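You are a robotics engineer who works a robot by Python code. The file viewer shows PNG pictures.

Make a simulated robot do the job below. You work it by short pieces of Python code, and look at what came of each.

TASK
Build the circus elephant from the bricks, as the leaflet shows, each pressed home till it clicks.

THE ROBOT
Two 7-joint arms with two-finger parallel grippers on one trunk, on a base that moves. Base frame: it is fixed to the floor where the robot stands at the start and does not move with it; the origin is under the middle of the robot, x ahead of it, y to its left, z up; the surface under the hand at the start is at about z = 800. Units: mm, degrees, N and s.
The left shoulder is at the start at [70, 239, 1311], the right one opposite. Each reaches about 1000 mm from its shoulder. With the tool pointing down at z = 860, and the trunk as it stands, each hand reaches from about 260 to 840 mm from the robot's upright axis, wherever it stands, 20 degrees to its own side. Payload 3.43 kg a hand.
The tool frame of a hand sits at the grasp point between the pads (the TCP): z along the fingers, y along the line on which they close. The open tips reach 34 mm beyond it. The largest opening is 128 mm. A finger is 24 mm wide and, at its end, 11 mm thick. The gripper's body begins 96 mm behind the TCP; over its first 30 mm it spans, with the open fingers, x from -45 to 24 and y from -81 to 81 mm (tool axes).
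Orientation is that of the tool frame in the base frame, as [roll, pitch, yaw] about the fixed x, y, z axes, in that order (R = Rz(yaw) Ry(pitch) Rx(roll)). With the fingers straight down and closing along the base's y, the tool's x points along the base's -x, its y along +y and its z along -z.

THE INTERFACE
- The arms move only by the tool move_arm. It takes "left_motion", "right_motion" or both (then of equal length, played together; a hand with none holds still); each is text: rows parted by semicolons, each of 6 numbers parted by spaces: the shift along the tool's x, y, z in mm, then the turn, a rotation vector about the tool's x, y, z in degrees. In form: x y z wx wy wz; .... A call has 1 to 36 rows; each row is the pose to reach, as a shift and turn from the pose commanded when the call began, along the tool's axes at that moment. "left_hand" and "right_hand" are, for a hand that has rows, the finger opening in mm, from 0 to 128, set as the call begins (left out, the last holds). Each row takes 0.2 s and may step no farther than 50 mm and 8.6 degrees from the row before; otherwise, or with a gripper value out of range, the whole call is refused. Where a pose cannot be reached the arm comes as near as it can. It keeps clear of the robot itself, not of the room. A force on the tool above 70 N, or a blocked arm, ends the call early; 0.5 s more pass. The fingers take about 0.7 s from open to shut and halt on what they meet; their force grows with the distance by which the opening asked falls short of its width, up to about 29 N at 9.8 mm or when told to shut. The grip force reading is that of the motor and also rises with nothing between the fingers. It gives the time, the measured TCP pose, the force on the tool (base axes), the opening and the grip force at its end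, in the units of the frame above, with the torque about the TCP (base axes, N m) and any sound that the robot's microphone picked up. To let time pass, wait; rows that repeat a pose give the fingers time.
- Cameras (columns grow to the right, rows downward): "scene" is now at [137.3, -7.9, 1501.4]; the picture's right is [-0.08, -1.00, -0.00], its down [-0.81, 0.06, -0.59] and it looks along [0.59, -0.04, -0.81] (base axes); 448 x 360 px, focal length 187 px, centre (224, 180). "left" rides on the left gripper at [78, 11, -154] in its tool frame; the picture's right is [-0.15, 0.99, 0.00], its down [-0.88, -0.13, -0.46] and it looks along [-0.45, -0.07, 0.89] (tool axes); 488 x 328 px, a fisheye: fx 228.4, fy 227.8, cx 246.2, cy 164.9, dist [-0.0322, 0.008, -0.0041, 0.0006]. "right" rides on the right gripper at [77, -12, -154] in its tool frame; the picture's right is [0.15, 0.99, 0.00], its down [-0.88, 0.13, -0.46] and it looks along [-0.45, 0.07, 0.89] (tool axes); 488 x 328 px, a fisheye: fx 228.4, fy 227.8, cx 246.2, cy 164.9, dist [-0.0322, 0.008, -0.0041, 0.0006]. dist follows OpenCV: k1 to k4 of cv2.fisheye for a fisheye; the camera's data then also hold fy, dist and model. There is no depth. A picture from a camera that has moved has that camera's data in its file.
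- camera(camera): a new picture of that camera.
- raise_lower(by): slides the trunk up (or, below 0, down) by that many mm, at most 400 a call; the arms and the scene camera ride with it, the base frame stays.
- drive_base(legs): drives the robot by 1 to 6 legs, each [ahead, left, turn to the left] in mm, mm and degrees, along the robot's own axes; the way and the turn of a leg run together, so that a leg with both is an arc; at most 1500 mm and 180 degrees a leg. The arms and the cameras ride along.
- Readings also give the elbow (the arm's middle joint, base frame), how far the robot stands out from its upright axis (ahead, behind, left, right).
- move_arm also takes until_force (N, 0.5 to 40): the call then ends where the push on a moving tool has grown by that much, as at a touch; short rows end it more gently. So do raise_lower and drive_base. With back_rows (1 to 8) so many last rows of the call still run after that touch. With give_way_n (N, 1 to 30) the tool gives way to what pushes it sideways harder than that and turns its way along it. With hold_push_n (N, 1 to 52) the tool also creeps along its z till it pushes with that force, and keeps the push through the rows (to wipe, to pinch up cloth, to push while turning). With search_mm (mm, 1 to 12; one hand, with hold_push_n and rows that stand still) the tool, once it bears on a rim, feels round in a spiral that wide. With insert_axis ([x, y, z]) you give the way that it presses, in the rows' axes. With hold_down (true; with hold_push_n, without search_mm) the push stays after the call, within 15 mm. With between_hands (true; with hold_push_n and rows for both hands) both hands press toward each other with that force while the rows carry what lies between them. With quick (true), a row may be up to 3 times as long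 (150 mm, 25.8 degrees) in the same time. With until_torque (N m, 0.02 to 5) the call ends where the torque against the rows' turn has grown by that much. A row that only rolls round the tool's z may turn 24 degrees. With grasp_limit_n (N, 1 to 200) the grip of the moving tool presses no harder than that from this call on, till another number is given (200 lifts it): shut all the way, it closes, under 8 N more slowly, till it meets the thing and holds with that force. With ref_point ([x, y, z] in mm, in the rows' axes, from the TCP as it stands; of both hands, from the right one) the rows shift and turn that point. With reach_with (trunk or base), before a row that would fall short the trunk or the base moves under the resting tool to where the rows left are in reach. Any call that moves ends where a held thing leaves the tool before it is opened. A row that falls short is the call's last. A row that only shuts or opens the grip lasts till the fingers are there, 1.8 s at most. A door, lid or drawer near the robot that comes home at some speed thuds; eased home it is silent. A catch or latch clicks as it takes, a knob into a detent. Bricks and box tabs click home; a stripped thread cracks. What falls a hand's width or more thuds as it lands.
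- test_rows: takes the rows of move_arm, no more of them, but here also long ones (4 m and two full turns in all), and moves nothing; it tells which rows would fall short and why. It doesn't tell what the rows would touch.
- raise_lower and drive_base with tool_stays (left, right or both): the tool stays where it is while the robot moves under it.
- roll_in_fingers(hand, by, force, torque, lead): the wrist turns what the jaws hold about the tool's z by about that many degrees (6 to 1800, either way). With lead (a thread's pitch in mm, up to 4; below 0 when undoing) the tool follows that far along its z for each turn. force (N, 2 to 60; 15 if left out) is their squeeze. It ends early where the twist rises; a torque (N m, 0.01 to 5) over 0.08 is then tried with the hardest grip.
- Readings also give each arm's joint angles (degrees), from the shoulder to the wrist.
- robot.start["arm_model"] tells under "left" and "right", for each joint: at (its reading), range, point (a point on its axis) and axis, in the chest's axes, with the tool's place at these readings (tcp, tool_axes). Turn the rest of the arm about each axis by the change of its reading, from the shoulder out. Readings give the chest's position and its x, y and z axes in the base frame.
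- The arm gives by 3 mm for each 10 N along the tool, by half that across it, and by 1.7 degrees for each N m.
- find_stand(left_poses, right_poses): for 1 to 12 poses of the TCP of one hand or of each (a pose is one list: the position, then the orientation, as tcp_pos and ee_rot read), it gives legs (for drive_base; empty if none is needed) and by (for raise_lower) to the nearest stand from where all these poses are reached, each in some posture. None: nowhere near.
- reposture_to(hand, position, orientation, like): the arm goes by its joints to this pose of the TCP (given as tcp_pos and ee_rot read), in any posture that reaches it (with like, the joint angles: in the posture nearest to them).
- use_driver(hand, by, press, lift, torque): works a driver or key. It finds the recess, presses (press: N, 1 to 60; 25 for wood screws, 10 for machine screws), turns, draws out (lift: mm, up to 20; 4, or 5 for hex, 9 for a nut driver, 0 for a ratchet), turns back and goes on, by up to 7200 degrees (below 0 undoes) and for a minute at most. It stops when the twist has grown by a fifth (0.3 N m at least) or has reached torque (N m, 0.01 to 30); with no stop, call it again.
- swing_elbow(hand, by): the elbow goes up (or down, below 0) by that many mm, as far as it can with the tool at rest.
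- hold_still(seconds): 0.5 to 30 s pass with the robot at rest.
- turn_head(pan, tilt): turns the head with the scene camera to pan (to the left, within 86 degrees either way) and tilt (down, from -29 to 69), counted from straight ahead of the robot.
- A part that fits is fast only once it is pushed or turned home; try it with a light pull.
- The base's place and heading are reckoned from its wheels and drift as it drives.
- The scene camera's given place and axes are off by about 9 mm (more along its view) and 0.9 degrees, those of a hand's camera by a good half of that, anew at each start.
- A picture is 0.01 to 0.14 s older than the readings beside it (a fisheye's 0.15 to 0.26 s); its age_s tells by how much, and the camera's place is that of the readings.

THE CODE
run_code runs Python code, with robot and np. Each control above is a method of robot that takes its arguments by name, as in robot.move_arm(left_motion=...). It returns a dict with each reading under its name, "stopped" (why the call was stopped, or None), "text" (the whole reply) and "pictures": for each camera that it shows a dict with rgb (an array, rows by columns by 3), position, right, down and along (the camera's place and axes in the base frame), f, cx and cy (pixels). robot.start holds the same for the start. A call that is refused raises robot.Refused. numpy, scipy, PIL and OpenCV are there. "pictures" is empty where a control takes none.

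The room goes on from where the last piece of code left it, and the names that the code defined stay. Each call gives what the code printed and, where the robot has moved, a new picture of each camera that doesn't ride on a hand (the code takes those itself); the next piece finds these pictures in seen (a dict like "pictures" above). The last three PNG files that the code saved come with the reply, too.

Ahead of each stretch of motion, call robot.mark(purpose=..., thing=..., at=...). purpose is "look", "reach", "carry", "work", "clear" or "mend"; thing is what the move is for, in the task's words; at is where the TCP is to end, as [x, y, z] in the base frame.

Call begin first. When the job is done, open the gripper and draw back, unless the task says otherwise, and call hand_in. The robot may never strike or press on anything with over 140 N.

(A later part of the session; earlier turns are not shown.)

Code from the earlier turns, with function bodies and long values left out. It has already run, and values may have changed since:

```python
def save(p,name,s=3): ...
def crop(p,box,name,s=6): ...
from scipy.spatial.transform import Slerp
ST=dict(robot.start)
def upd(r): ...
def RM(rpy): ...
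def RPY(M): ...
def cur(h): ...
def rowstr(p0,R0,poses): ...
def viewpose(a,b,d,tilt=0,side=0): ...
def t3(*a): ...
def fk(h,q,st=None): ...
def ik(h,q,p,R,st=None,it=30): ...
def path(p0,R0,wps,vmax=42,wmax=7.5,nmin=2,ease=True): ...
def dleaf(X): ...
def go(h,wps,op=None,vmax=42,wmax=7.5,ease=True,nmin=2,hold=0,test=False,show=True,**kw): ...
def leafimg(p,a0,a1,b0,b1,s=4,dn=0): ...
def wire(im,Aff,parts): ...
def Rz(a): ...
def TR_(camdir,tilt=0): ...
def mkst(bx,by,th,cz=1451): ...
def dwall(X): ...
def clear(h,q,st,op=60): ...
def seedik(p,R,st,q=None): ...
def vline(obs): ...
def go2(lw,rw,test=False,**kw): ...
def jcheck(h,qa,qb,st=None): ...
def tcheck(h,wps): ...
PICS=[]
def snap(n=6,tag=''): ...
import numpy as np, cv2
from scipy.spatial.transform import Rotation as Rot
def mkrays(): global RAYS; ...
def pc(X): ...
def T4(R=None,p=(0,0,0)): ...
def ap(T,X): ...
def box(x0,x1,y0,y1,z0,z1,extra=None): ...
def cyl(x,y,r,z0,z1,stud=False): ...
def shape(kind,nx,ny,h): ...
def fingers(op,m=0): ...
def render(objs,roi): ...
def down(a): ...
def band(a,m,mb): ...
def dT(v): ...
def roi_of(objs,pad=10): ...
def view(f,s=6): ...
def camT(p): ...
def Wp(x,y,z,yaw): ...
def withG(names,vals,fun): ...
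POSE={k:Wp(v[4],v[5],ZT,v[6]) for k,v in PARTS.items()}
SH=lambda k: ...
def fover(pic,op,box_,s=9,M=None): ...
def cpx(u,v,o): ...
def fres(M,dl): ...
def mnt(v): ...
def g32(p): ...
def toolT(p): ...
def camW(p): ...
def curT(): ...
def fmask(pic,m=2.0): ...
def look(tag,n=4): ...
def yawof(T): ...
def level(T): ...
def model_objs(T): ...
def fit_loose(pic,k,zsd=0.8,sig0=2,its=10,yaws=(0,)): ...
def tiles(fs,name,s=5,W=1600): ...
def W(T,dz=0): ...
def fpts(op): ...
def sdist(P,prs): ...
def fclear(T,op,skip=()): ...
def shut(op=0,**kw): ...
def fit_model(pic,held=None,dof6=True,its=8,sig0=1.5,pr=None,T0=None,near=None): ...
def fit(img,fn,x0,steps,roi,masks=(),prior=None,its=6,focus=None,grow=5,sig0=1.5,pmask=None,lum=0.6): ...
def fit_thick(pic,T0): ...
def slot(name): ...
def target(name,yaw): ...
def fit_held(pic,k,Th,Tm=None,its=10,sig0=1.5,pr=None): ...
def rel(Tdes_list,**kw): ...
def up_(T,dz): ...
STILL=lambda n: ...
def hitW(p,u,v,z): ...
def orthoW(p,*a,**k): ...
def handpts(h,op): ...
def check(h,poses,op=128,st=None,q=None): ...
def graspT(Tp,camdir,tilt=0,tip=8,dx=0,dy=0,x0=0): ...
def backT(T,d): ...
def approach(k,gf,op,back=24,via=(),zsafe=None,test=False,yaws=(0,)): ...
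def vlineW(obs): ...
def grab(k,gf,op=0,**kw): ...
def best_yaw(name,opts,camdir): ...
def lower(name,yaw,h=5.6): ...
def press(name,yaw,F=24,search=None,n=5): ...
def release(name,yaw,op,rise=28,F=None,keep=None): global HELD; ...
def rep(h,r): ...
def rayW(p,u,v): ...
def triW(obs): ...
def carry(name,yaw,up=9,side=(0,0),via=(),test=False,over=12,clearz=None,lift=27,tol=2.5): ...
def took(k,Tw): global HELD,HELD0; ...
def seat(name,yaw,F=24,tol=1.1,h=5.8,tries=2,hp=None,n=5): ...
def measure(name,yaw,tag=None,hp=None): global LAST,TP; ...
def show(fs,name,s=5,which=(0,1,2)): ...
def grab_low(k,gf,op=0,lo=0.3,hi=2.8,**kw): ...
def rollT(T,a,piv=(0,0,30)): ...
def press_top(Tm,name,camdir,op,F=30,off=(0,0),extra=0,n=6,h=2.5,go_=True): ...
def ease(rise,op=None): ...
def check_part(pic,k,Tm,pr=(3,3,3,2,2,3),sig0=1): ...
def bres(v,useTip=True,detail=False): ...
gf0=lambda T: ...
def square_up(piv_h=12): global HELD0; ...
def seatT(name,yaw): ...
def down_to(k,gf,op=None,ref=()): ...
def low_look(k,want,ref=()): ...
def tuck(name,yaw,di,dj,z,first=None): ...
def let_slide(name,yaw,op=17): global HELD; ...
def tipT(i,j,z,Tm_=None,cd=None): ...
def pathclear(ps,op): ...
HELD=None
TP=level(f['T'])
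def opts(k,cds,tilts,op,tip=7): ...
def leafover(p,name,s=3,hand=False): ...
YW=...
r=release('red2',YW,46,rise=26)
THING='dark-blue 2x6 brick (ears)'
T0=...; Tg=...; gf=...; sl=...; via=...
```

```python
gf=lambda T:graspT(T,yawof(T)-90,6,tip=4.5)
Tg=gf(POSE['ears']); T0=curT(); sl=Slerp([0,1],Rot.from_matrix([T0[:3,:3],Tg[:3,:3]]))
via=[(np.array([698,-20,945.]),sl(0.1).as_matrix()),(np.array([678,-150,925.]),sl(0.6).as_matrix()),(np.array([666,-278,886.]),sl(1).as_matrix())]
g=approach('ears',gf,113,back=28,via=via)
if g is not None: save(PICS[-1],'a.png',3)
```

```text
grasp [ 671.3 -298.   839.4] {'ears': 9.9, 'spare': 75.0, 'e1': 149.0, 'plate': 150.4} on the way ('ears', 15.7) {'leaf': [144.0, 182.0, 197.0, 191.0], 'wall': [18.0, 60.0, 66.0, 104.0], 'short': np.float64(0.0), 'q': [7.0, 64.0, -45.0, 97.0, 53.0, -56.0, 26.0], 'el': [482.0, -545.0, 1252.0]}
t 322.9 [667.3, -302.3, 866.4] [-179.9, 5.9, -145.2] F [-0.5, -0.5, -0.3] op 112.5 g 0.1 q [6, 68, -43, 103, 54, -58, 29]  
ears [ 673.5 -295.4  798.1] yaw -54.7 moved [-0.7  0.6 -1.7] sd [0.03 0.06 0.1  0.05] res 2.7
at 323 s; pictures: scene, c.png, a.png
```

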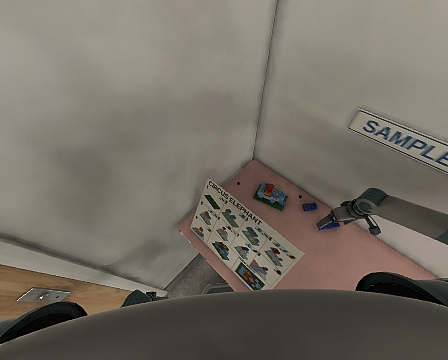

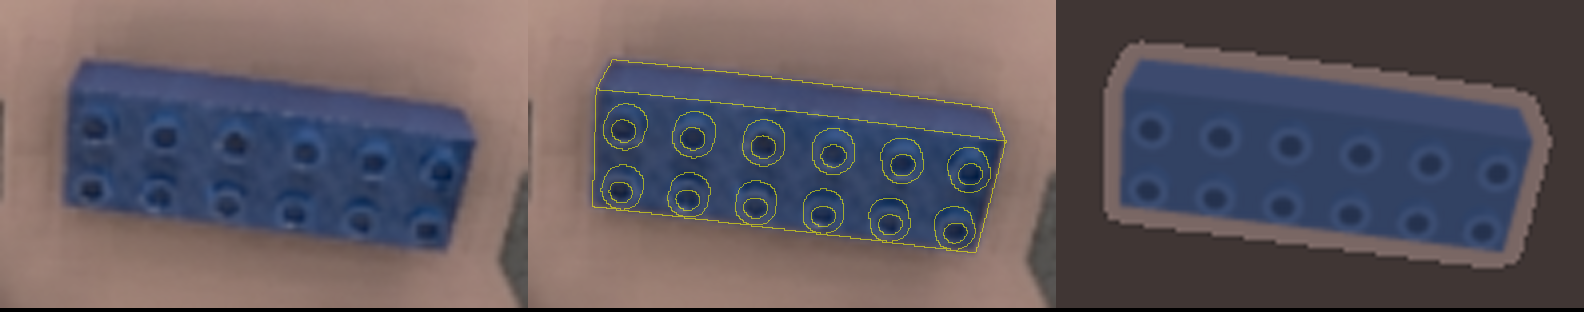

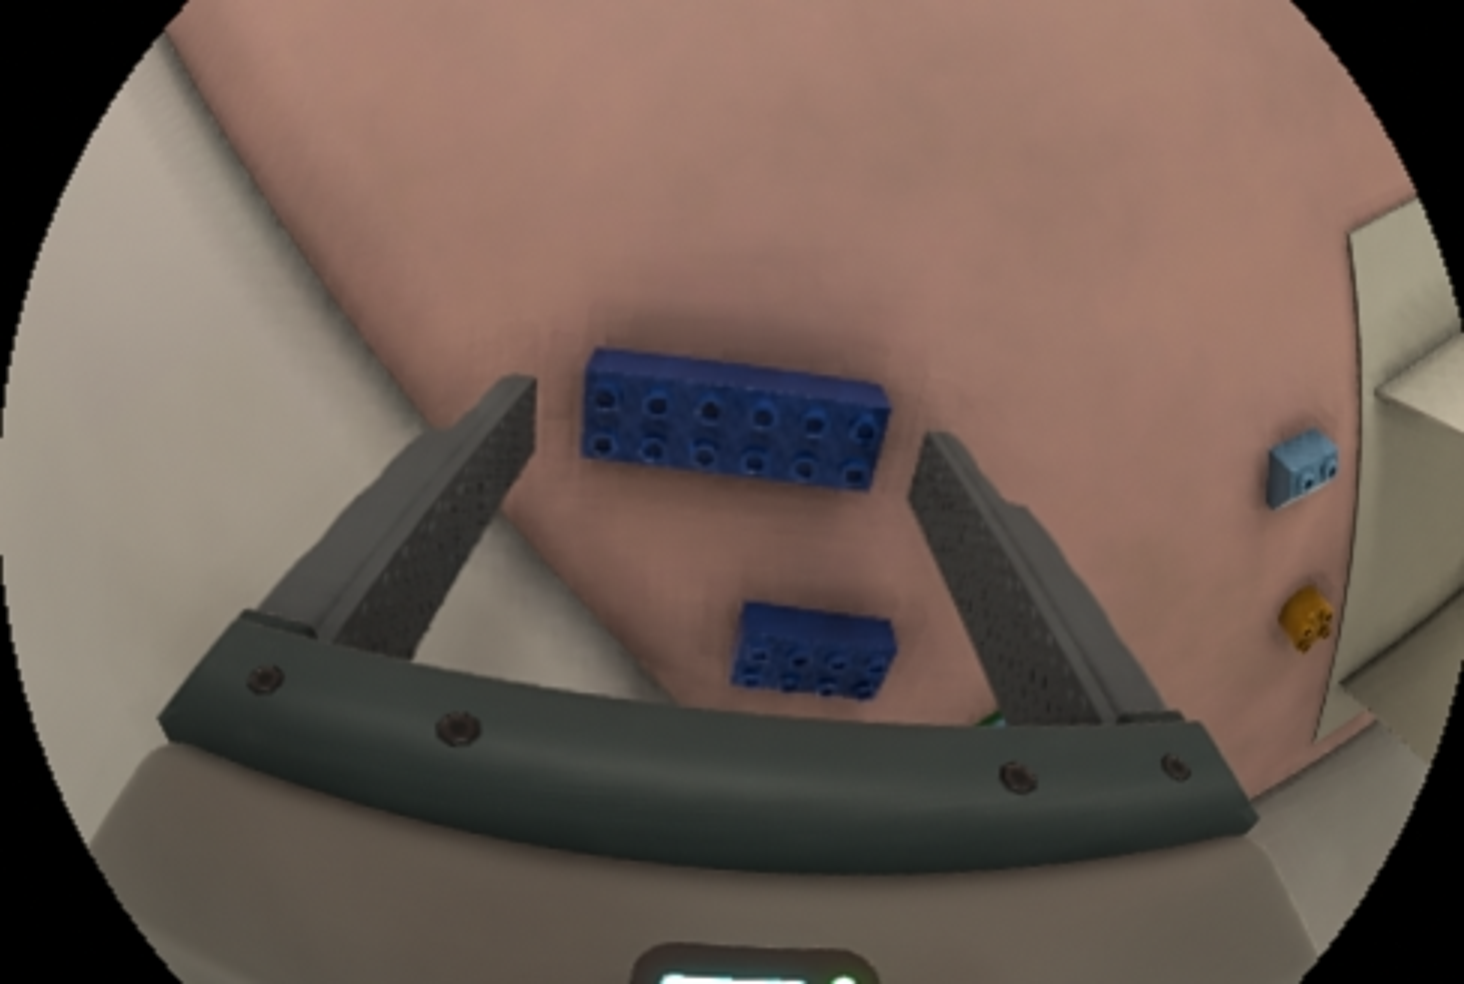

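```python
gf=lambda T:graspT(T,yawof(T)-90,6,tip=5.5)
robot.mark(purpose='reach',thing=THING,at=gf(POSE['ears'])[:3,3].round().tolist())
if grab('ears',gf):
    square_up()
    YW=best_yaw('ears',(90,270),267)
    r=carry('ears',YW,up=11,side=(6,0),via=[(668,-255,0.15),(682,-150,0.7)],lift=32)
    if r is not None: E=measure('ears',YW,hp=[3,3,.7,1.5,.25,3]); print((Rz(YW)@E[:3,3]).round(2))
```

```text
t 324.5 [670.2, -296.2, 841.4] [-179.9, 5.8, -144.8] F [0.1, -0.1, -1.1] op 112.5 g 0.0 q [7, 65, -44, 98, 53, -57, 27]  
t 325.6 [671.5, -296.9, 840.3] [180.0, 5.8, -144.8] F [0.4, 0.8, 0.9] op 94.6 g 28.9 q [7, 65, -44, 98, 53, -57, 26]  {'right_mean force': [0.04, 0.13, 0.14]}
in hand [ 1.77  0.   42.27]
slot yaw 90 camdir 267.4 fingers {'m_ypl': 23.2, 'm_red4': 24.9, 'm_w1': 30.0, 'm_w2': 30.0}
carry 18 ('red2', 6.4) {'leaf': [152.0, 191.0, 190.0, 196.0], 'wall': [18.0, 60.0, 66.0, 103.0], 'short': np.float64(0.0), 'q': [37.0, 41.0, -55.0, 92.0, 55.0, -81.0, -16.0], 'el': [567.0, -361.0, 1192.0]}
t 329.7 [700.8, -26.9, 920.2] [-179.9, 6.2, -92.5] F [-0.4, -0.1, 0.3] op 94.6 g 29.3 q [36, 42, -54, 94, 54, -81, -16]  
model [702.74  -4.4  800.34] [  0.15  -0.12 -92.56] sd [0.04 0.05 0.08 0.04 0.04 0.03] res 3.55 it 4
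held ears [ 0.28  0.26 40.29] change [-0.26  1.28  2.12  0.56 -0.34 -0.27] sd [0.04 0.06 0.1  0.13 0.13 0.07] res 2.56
part in its slot frame [-1.12 -2.56 15.54] [ 1.08 -0.28 -0.23]
[ 2.56 -1.12 15.54]
at 330 s; pictures: scene, model.png, held.png
```

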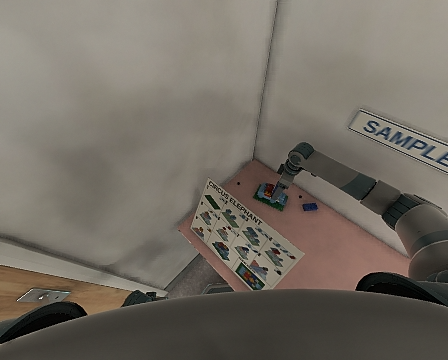

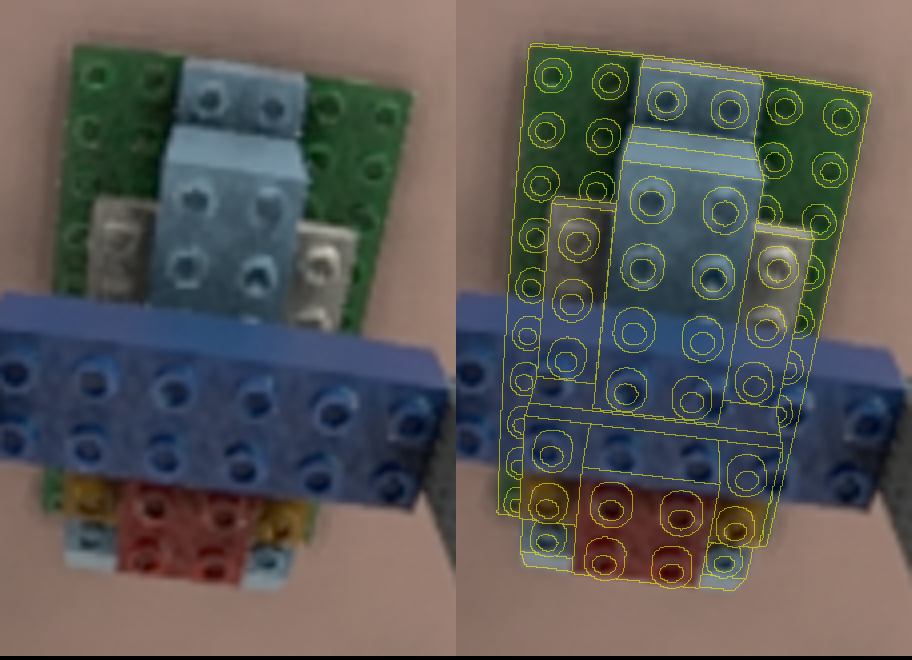

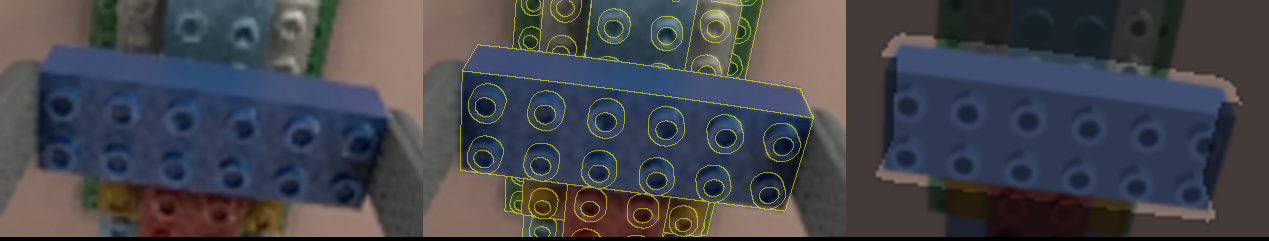

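```python
HELD0=HELD[1].copy(); FULL=True
Ts=seatT('ears',YW); Rm=Rz(yawof(TP)); off=T4(None,Rm@[0.5,0,0]); T0=curT()
robot.mark(purpose='carry',thing=THING,at=Ts[:3,3].round().tolist())
A=up_(T4(None,Rm@[1.8,0,0])@Ts,9.5)
r=rel([A,up_(off@Ts,5.8),up_(off@Ts,5.8)])
E=measure('ears',YW,hp=[3,3,.7,1.5,.25,3]); print((Rz(YW)@E[:3,3]).round(2),ST['right_mean force'])
```

```text
t 330.9 [700.8, -24.7, 909.9] [179.5, 5.1, -92.0] F [0.1, -0.3, -0.3] op 94.6 g 28.7 q [37, 41, -55, 92, 54, -81, -17]  
model [701.95  -4.66 799.57] [  0.26  -0.18 -92.56] sd [0.04 0.04 0.07 0.04 0.04 0.03] res 3.83 it 4
held ears [ 0.39  0.19 40.2 ] change [ 0.07 -0.11  0.08 -0.17 -0.2  -0.14] sd [0.04 0.06 0.1  0.12 0.12 0.07] res 2.54
part in its slot frame [-0.4  -1.11  6.01] [-0.13  0.22  0.19]
[ 1.11 -0.4   6.01] [0.49, -0.13, -0.47]
at 331 s; pictures: scene, model.png, held.png
```

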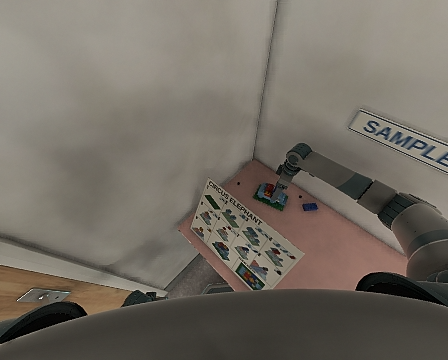

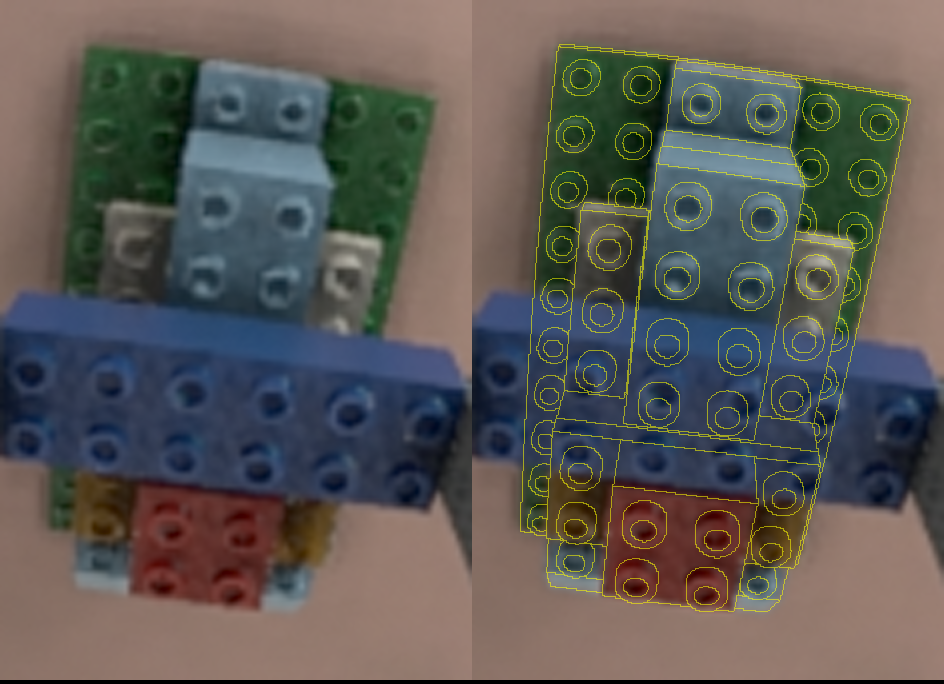

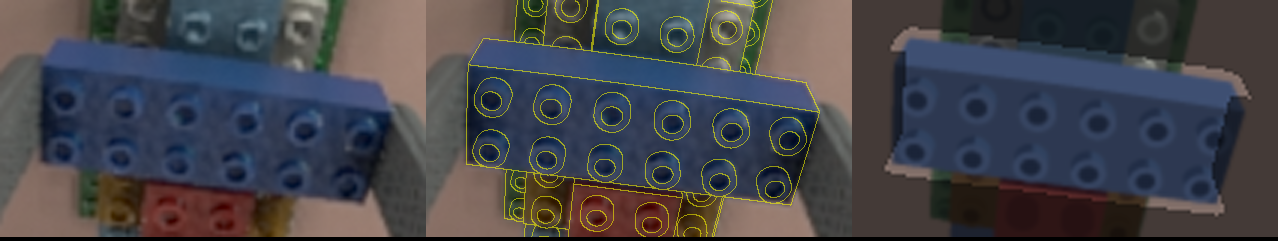

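```python
FULL=False
Ts=seatT('ears',YW); Rm=Rz(yawof(TP)); Tt=up_(T4(None,Rm@[0.25,0,0])@Ts,5.2)
r=rel([Tt,Tt])
if np.linalg.norm(r['right_wrist_force'])<6: r=press('ears',YW,F=25,n=5); print(r.get('heard'))
```

```text
t 332.0 [702.3, -24.4, 909.9] [179.4, 5.2, -92.5] F [0.9, -0.6, -0.6] op 94.6 g 28.5 q [37, 40, -55, 91, 54, -81, -17]  
t 333.1 [702.8, -25.2, 907.4] [179.7, 5.6, -92.5] F [-3.8, -5.6, 25.9] op 94.6 g 28.8 q [37, 40, -55, 90, 54, -81, -17]  {'right_mean force': [-2.5, -3.04, 14.94]}
from seat [ 1.43 -1.57  3.71]
None
at 333 s; pictures: scene
```

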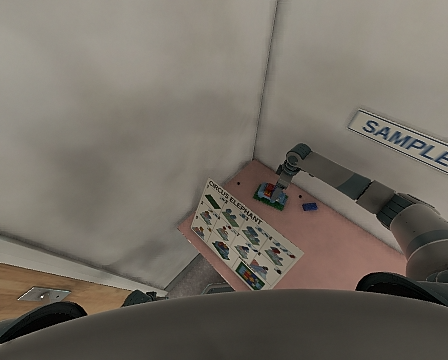

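```python
E=measure('ears',YW,hp=[3,3,1.5,3,1,3]); print((Rz(YW)@E[:3,3]).round(2),ST['right_mean force'],ST['right_wrist_torque']); crop(LAST[0],(160,70,330,200),'a.png',8)
```

```text
model [702.68  -5.35 799.8 ] [  0.15  -0.12 -92.54] sd [0.04 0.04 0.07 0.04 0.04 0.03] res 3.71 it 5
held ears [ 0.3   0.16 40.04] change [ 0.09 -0.04  0.24  0.42 -0.34 -0.16] sd [0.05 0.07 0.1  0.13 0.15 0.08] res 2.55
part in its slot frame [ 0.79 -0.33  3.68] [ 0.81 -0.23 -0.36]
[0.33 0.79 3.68] [-4.14, -4.63, 25.42] [0.03, -0.01, 0.01]
at 334 s; pictures: scene, model.png, held.png, a.png
```

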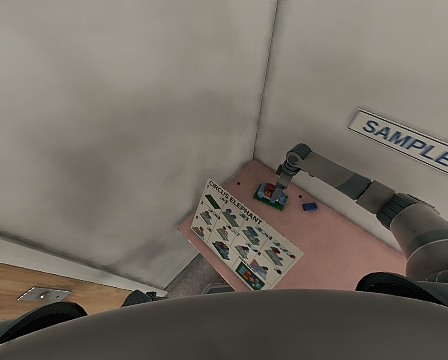

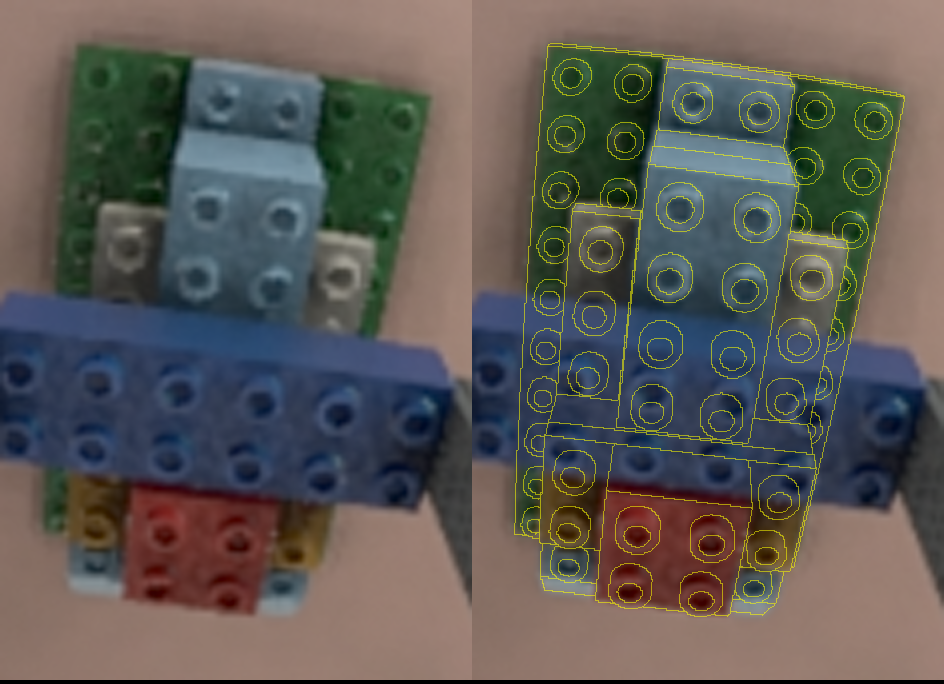

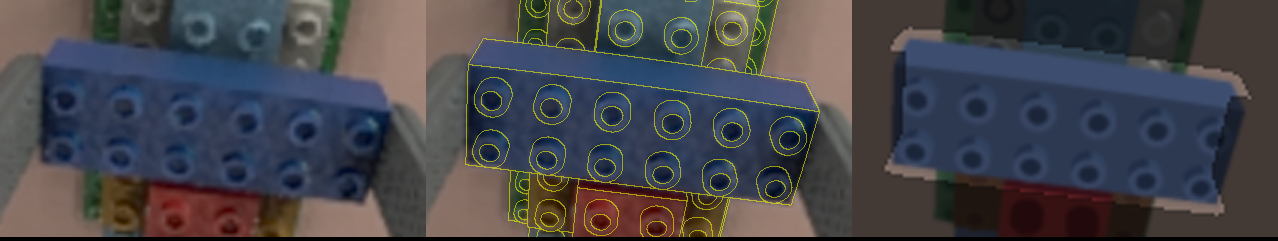

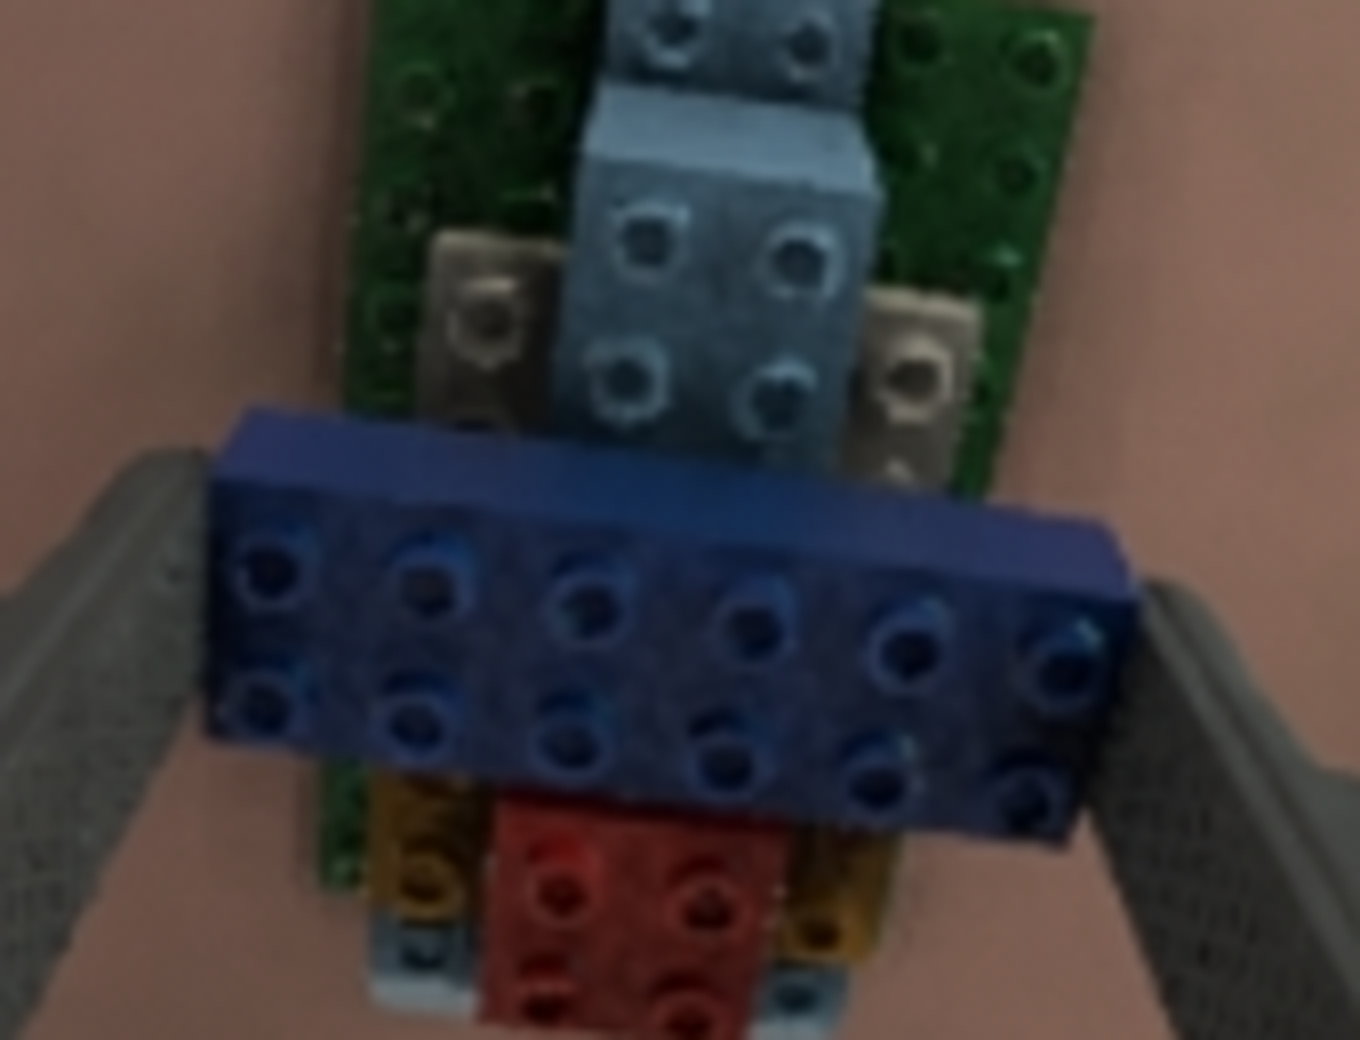

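```python
Ts=seatT('ears',YW); T0=curT(); F=np.array(ST['right_mean force'])
Tt=up_(Ts,5.0); Tt[:3,3]+=F*np.array([0.1,0.1,0.38])
robot.mark(purpose='mend',thing=THING,at=Ts[:3,3].round().tolist())
A=T0.copy(); A[2,3]+=F[2]*0.36
r=rel([A,Tt,Tt])
E=measure('ears',YW,hp=[3,3,.7,1.5,.25,3]); print((Rz(YW)@E[:3,3]).round(2),ST['right_mean force'])
```

```text
t 334.7 [701.3, -22.9, 907.2] [179.7, 4.9, -92.2] F [0.8, -0.3, -0.5] op 94.6 g 28.8 q [37, 40, -55, 91, 54, -82, -17]  
model [702.41  -4.15 799.63] [ 4.20e-01  3.00e-02 -9.26e+01] sd [0.04 0.04 0.07 0.04 0.04 0.03] res 3.6 it 4
held ears [ 0.33  0.2  40.15] change [ 0.05 -0.06  0.13  0.22 -0.14 -0.07] sd [0.04 0.06 0.1  0.13 0.13 0.07] res 2.56
part in its slot frame [-0.09  0.16  3.64] [-0.16  0.25  0.08]
[-0.16 -0.09  3.64] [0.13, 0.12, 0.05]
at 335 s; pictures: scene, model.png, held.png
```

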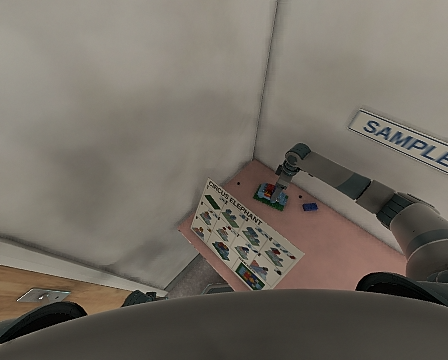

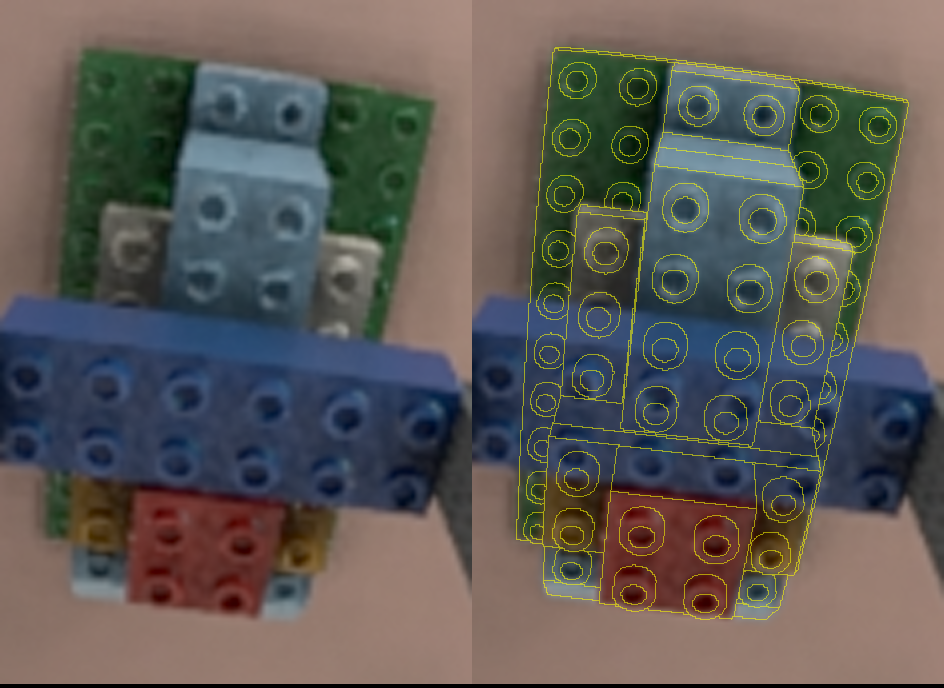

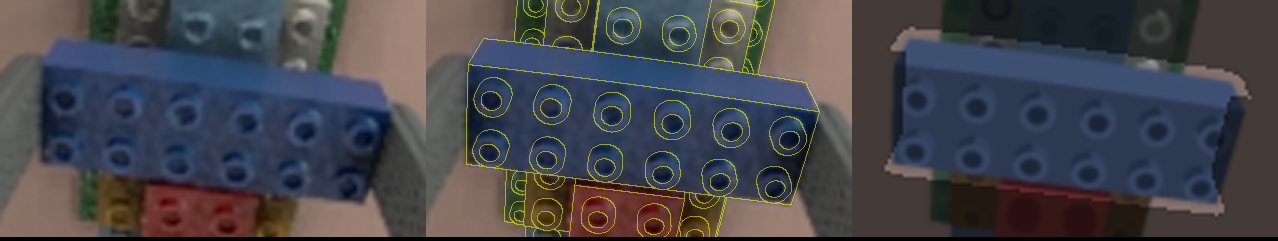

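```python
r=press('ears',YW,F=27,n=5); print(r.get('heard'))
```

```text
t 336.3 [701.7, -23.2, 903.1] [179.9, 5.0, -92.2] F [-2.5, -3.0, 25.7] op 94.6 g 29.1 q [37, 40, -55, 90, 54, -81, -17]  {'right_mean force': [-1.73, -1.64, 12.81], 'heard': 'click'}
from seat [ 0.2   0.07 -0.56]
click
at 336 s; pictures: scene
```

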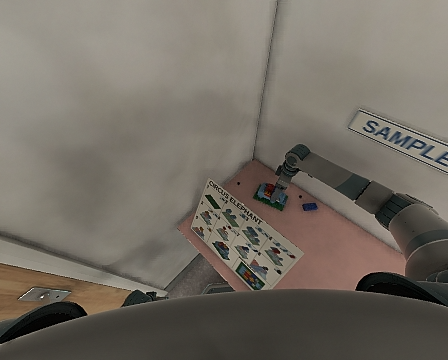

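```python
r=release('ears',YW,108,rise=30)
THING='light-blue 2x2 slope (brow)'
gf=lambda T:graspT(T,yawof(T)+180,0,tip=6)
Tg=gf(POSE['brow']); T0=curT(); sl=Slerp([0,1],Rot.from_matrix([T0[:3,:3],Tg[:3,:3]]))
via=[(np.array([680,-35,945.]),sl(0.1).as_matrix()),(np.array([600,-80,925.]),sl(0.7).as_matrix()),(np.array([532,-101,880.]),sl(1).as_matrix())]
ps=path(*cur('right'),via,vmax=38); print([min(fclear(T4(R,p),108).items(),key=lambda a:a[1]) for p,R in ps])
g=approach('brow',gf,47,back=24,via=via)
```

```text
t 336.9 [701.7, -23.2, 903.1] [179.8, 5.0, -92.2] F [-2.8, -0.3, 7.1] op 94.6 g 29.4 q [37, 40, -55, 91, 54, -81, -17]  
t 338.7 [700.3, -24.5, 929.6] [179.7, 5.1, -92.2] F [0.4, 0.7, 0.5] op 108.4 g 0.0 q [38, 41, -54, 94, 55, -84, -16]  
[('m_ears', 21.2), ('m_ears', 23.4), ('m_head', 32.3), ('m_head', 39.8), ('brow', 51.3), ('brow', 34.7), ('brow', 31.6)]
grasp [511.9 -97.2 839.8] {'brow': 8.9, 'hat': 83.0, 'plate': 101.8, 'm_ears': 114.8} on the way ('brow', 13.3) {'leaf': [25.0, 24.0, 24.0, 197.0], 'wall': [74.0, 106.0, 106.0, 110.0], 'short': np.float64(0.0), 'q': [16.0, 43.0, -58.0, 112.0, 37.0, -83.0, 20.0], 'el': [480.0, -428.0, 1141.0]}
t 341.0 [511.6, -96.2, 866.0] [179.9, -0.2, -112.5] F [0.7, -1.0, 0.6] op 47.1 g 0.2 q [17, 45, -57, 117, 38, -87, 22]  
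brow [513.9 -97.5 800.7] yaw 67.2 moved [ 2.  -0.3  0.9] sd [0.11 0.05 0.29 0.19] res 3.14
at 341 s; pictures: scene, c.png
```

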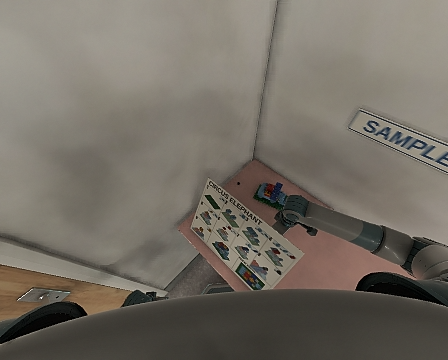

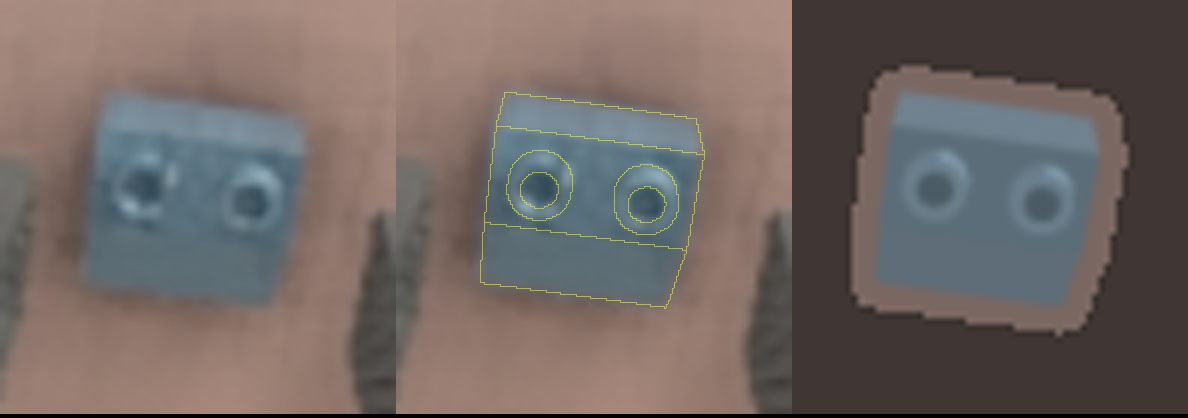

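```python
gf=lambda T:graspT(T,yawof(T)+180,0,tip=4.5)
robot.mark(purpose='reach',thing=THING,at=gf(POSE['brow'])[:3,3].round().tolist())
if grab('brow',gf):
    square_up()
    YW=best_yaw('brow',(0,),87)
    r=carry('brow',YW,up=11,side=(6,0),via=[(550,-104,0.08),(600,-98,0.4),(660,-82,0.8)],lift=32,test=True)
```

```text
t 342.5 [512.6, -96.7, 836.7] [-179.8, 0.0, -112.8] F [0.1, -0.8, -0.3] op 47.1 g 0.0 q [16, 43, -57, 112, 36, -84, 21]  
t 343.4 [512.6, -96.6, 837.1] [-179.9, -0.1, -112.8] F [-0.1, 0.3, 0.4] op 30.8 g 29.2 q [16, 43, -57, 112, 36, -84, 21]  {'right_mean force': [0.22, 0.32, 0.08]}
in hand [ 0.31  0.   36.38]
slot yaw 0 camdir 87.4 fingers {'m_ears': 4.7, 'm_head': 7.2, 'm_w2': 10.6, 'm_w1': 10.6}
carry 31 ('ears', 6.3) {'leaf': [16.0, 24.0, 26.0, 68.0], 'wall': [52.0, 91.0, 91.0, 147.0], 'short': np.float64(0.0), 'q': [20.0, 21.0, -15.0, 92.0, 26.0, -106.0, 139.0], 'el': [462.0, -291.0, 1085.0]}
NOT MOVED every row is in reach
at 343 s; pictures: scene
```

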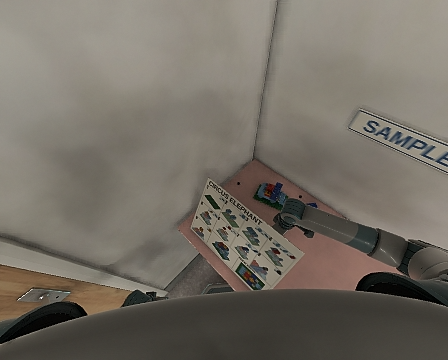

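```python
r=carry('brow',YW,up=11,side=(6,0),via=[(550,-104,0.08),(600,-98,0.4),(660,-82,0.8)],lift=32)
if r is not None:
    print(r['right_elbow']); E=measure('brow',YW,hp=[3,3,.7,.25,1.5,3]); print((Rz(YW)@E[:3,3]).round(2)); save(LAST[0],'a.png',3)
```

```text
carry 31 ('ears', 6.3) {'leaf': [16.0, 24.0, 26.0, 68.0], 'wall': [52.0, 91.0, 91.0, 147.0], 'short': np.float64(0.0), 'q': [20.0, 21.0, -15.0, 92.0, 26.0, -106.0, 139.0], 'el': [462.0, -291.0, 1085.0]}
t 350.1 [701.4, -59.0, 912.5] [179.9, -0.2, 87.4] F [-0.2, 1.0, 0.5] op 30.8 g 29.3 q [21, 27, -22, 94, 32, -103, 146]  
[484.4, -320.2, 1100.9]
model [703.34  -3.66 800.05] [  0.17   0.29 -92.43] sd [0.04 0.04 0.06 0.03 0.03 0.02] res 3.47 it 4
held brow [ 0.86  0.12 35.98] change [-0.54  0.12  0.4  -0.07  0.11 -0.1 ] sd [0.14 0.12 0.29 0.22 0.16 0.2 ] res 2.46
part in its slot frame [ 6.01  0.71 12.34] [-0.13 -0.08 -0.27]
[ 6.01  0.71 12.34]
at 351 s; pictures: scene, model.png, held.png, a.png
```

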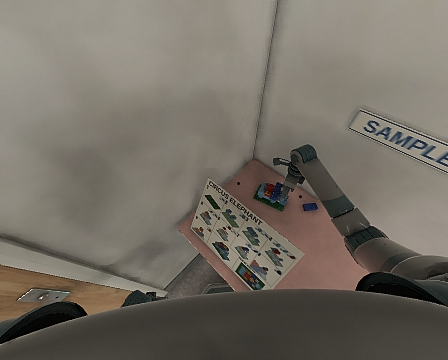

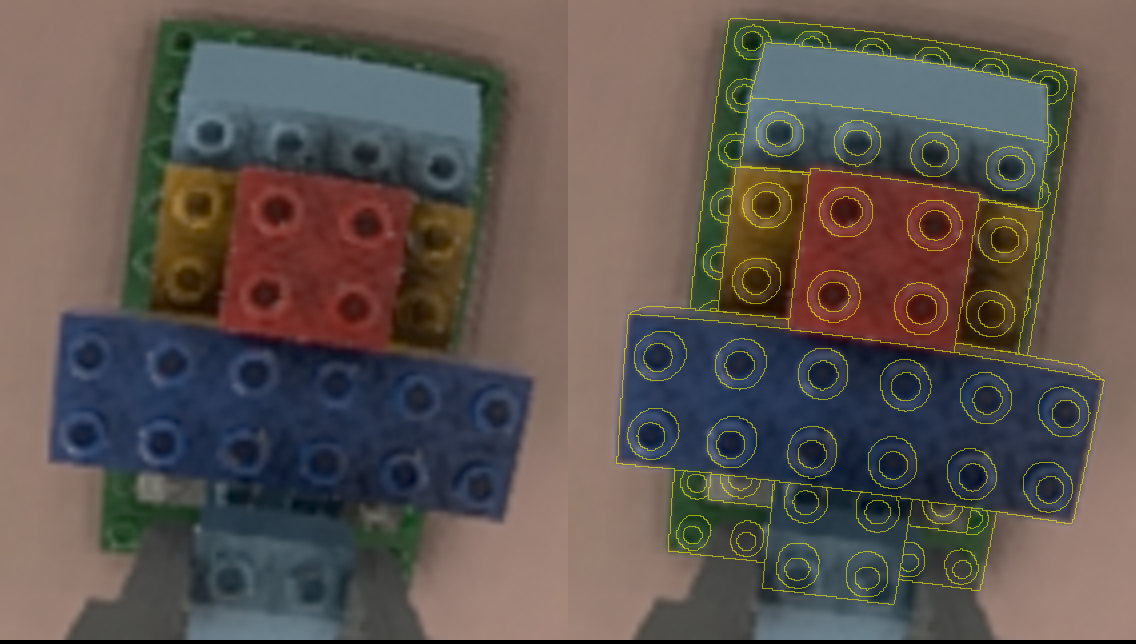

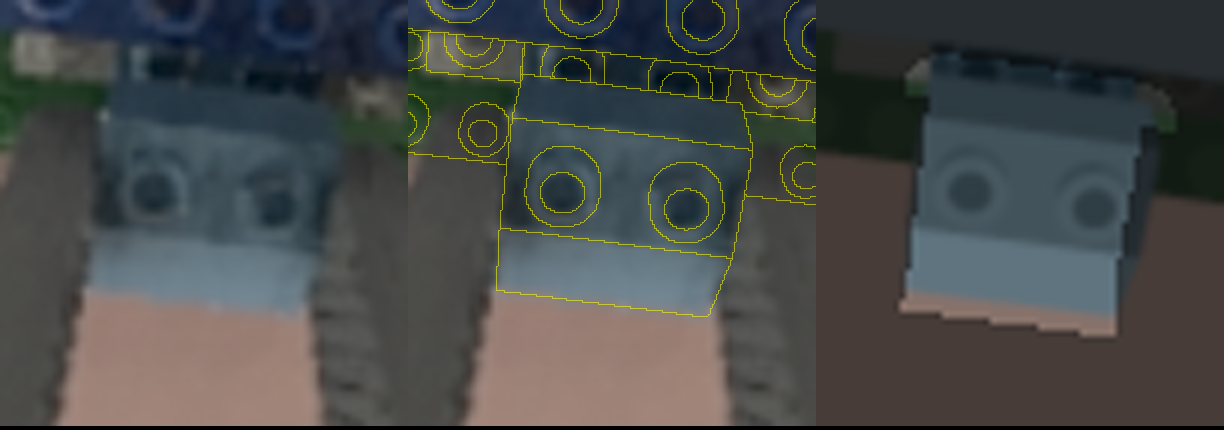

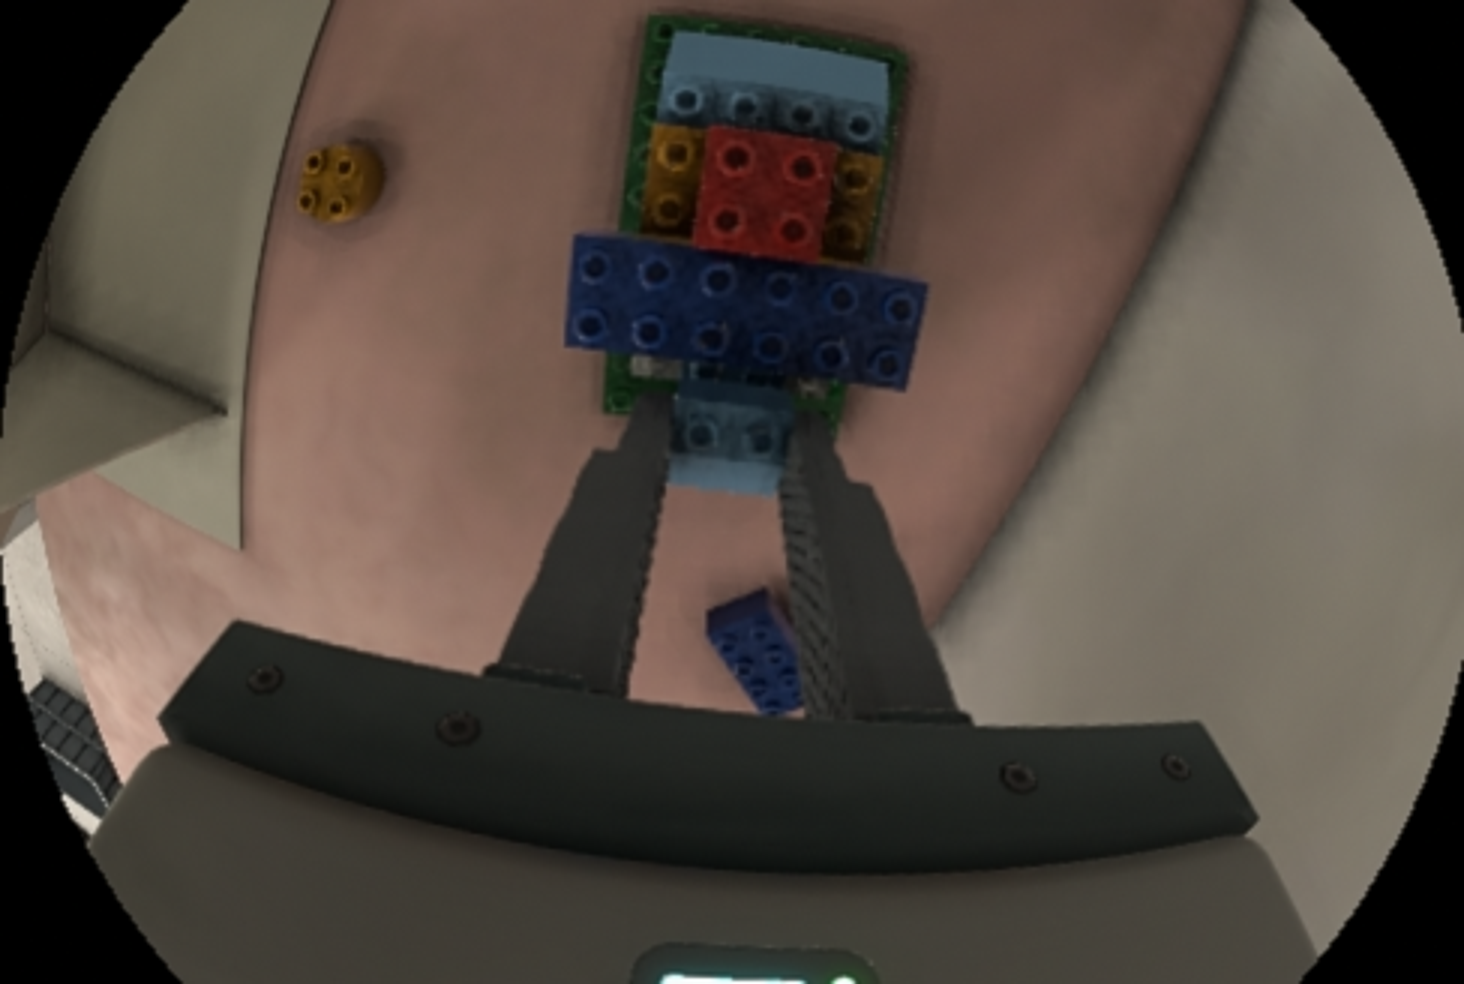

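```python
HELD0=HELD[1].copy()
Ts=seatT('brow',YW); Rm=Rz(yawof(TP))
robot.mark(purpose='carry',thing=THING,at=Ts[:3,3].round().tolist())
A=up_(T4(None,Rm@[2.6,0,0])@Ts,8.5); B=up_(T4(None,Rm@[0.2,0,0])@Ts,5.6)
r=rel([A,B,B])
E=measure('brow',YW,hp=[3,3,.5,.25,1.0,3]); d=Rz(YW)@E[:3,3]; print(d.round(2),ST['right_mean force'])
if np.hypot(*d[:2])<0.65 and abs(yawof(E))<1.2: r=press('brow',YW,F=24,n=5); print(r.get('heard'))
```

```text
t 351.4 [699.1, -54.1, 906.8] [-180.0, -0.2, 87.4] F [-0.1, -0.3, 1.2] op 30.8 g 28.8 q [21, 26, -22, 92, 32, -102, 145]  
model [700.93  -4.36 800.94] [  0.12   0.21 -92.44] sd [0.04 0.04 0.06 0.03 0.03 0.02] res 3.57 it 4
held brow [ 0.73  0.06 36.11] change [ 0.12 -0.06 -0.13 -0.17 -0.26  0.05] sd [0.15 0.13 0.28 0.23 0.17 0.21] res 2.37
part in its slot frame [0.37 0.44 5.93] [-0.26 -0.26 -0.21]
[0.37 0.44 5.93] [0.11, -0.14, 0.83]
t 353.1 [699.0, -53.8, 906.7] [179.9, -0.3, 87.3] F [-2.1, -3.7, 23.3] op 30.8 g 28.5 q [21, 26, -22, 92, 32, -102, 145]  {'right_mean force': [-1.6, -2.78, 17.06]}
from seat [ 0.41 -0.41  5.83]
None
at 353 s; pictures: scene, model.png, held.png
```

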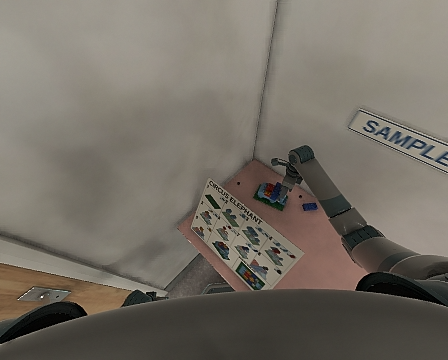

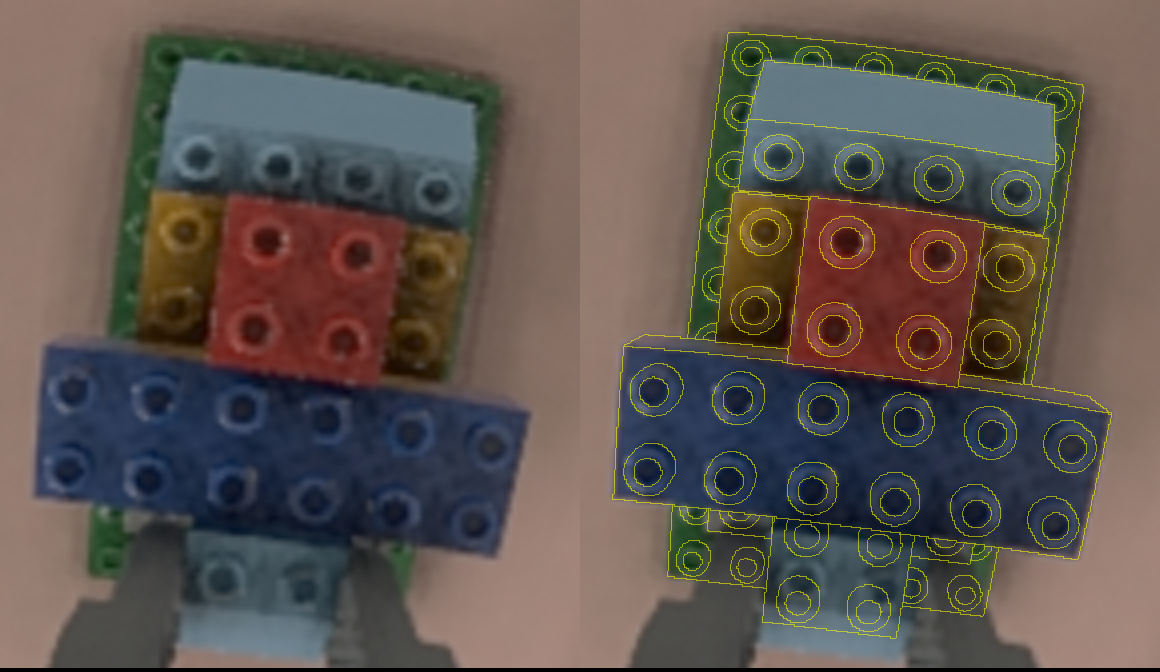

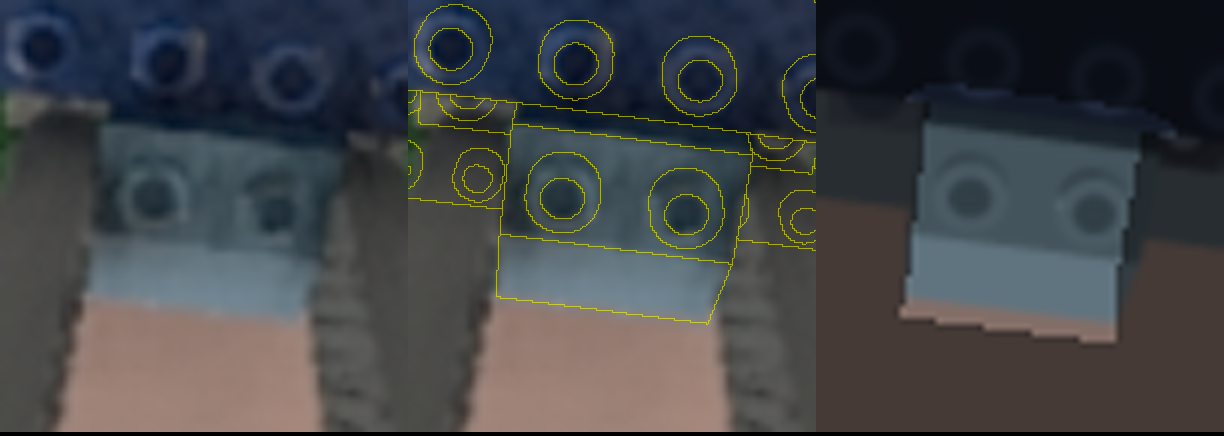

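```python
E=measure('brow',YW,hp=[3,3,1.5,1,3,3]); d=Rz(YW)@E[:3,3]; print(d.round(2),ST['right_mean force'],ST['right_wrist_torque']); crop(LAST[0],(190,90,310,190),'a.png',11)
print(fclear(curT(),31))
F=np.array(ST['right_mean force']); M=np.array(ST['right_wrist_torque'])*1000
print('contact offset from TCP (at 40 below)',[( -M[1]-40*F[0])/F[2],(M[0]-40*F[1])/F[2]])
```

```text
model [700.91  -4.36 800.81] [ 5.000e-02  2.300e-01 -9.253e+01] sd [0.04 0.04 0.06 0.03 0.03 0.02] res 3.66 it 4
held brow [ 0.84 -0.17 35.78] change [ 0.01 -0.29  0.2  -0.54 -0.36 -0.19] sd [0.17 0.22 0.32 0.49 0.18 0.26] res 2.42
part in its slot frame [0.17 0.23 6.31] [-0.55 -0.28 -0.46]
[0.17 0.23 6.31] [-2.95, -3.99, 23.71] [-0.03, 0.17, 0.01]
{'m_head': 4.8, 'm_ears': 5.6, 'm_w2': 16.1, 'm_w1': 16.2}
contact offset from TCP (at 40 below) [np.float64(-2.193167439898777), np.float64(5.466048080978491)]
at 354 s; pictures: scene, model.png, held.png, a.png
```

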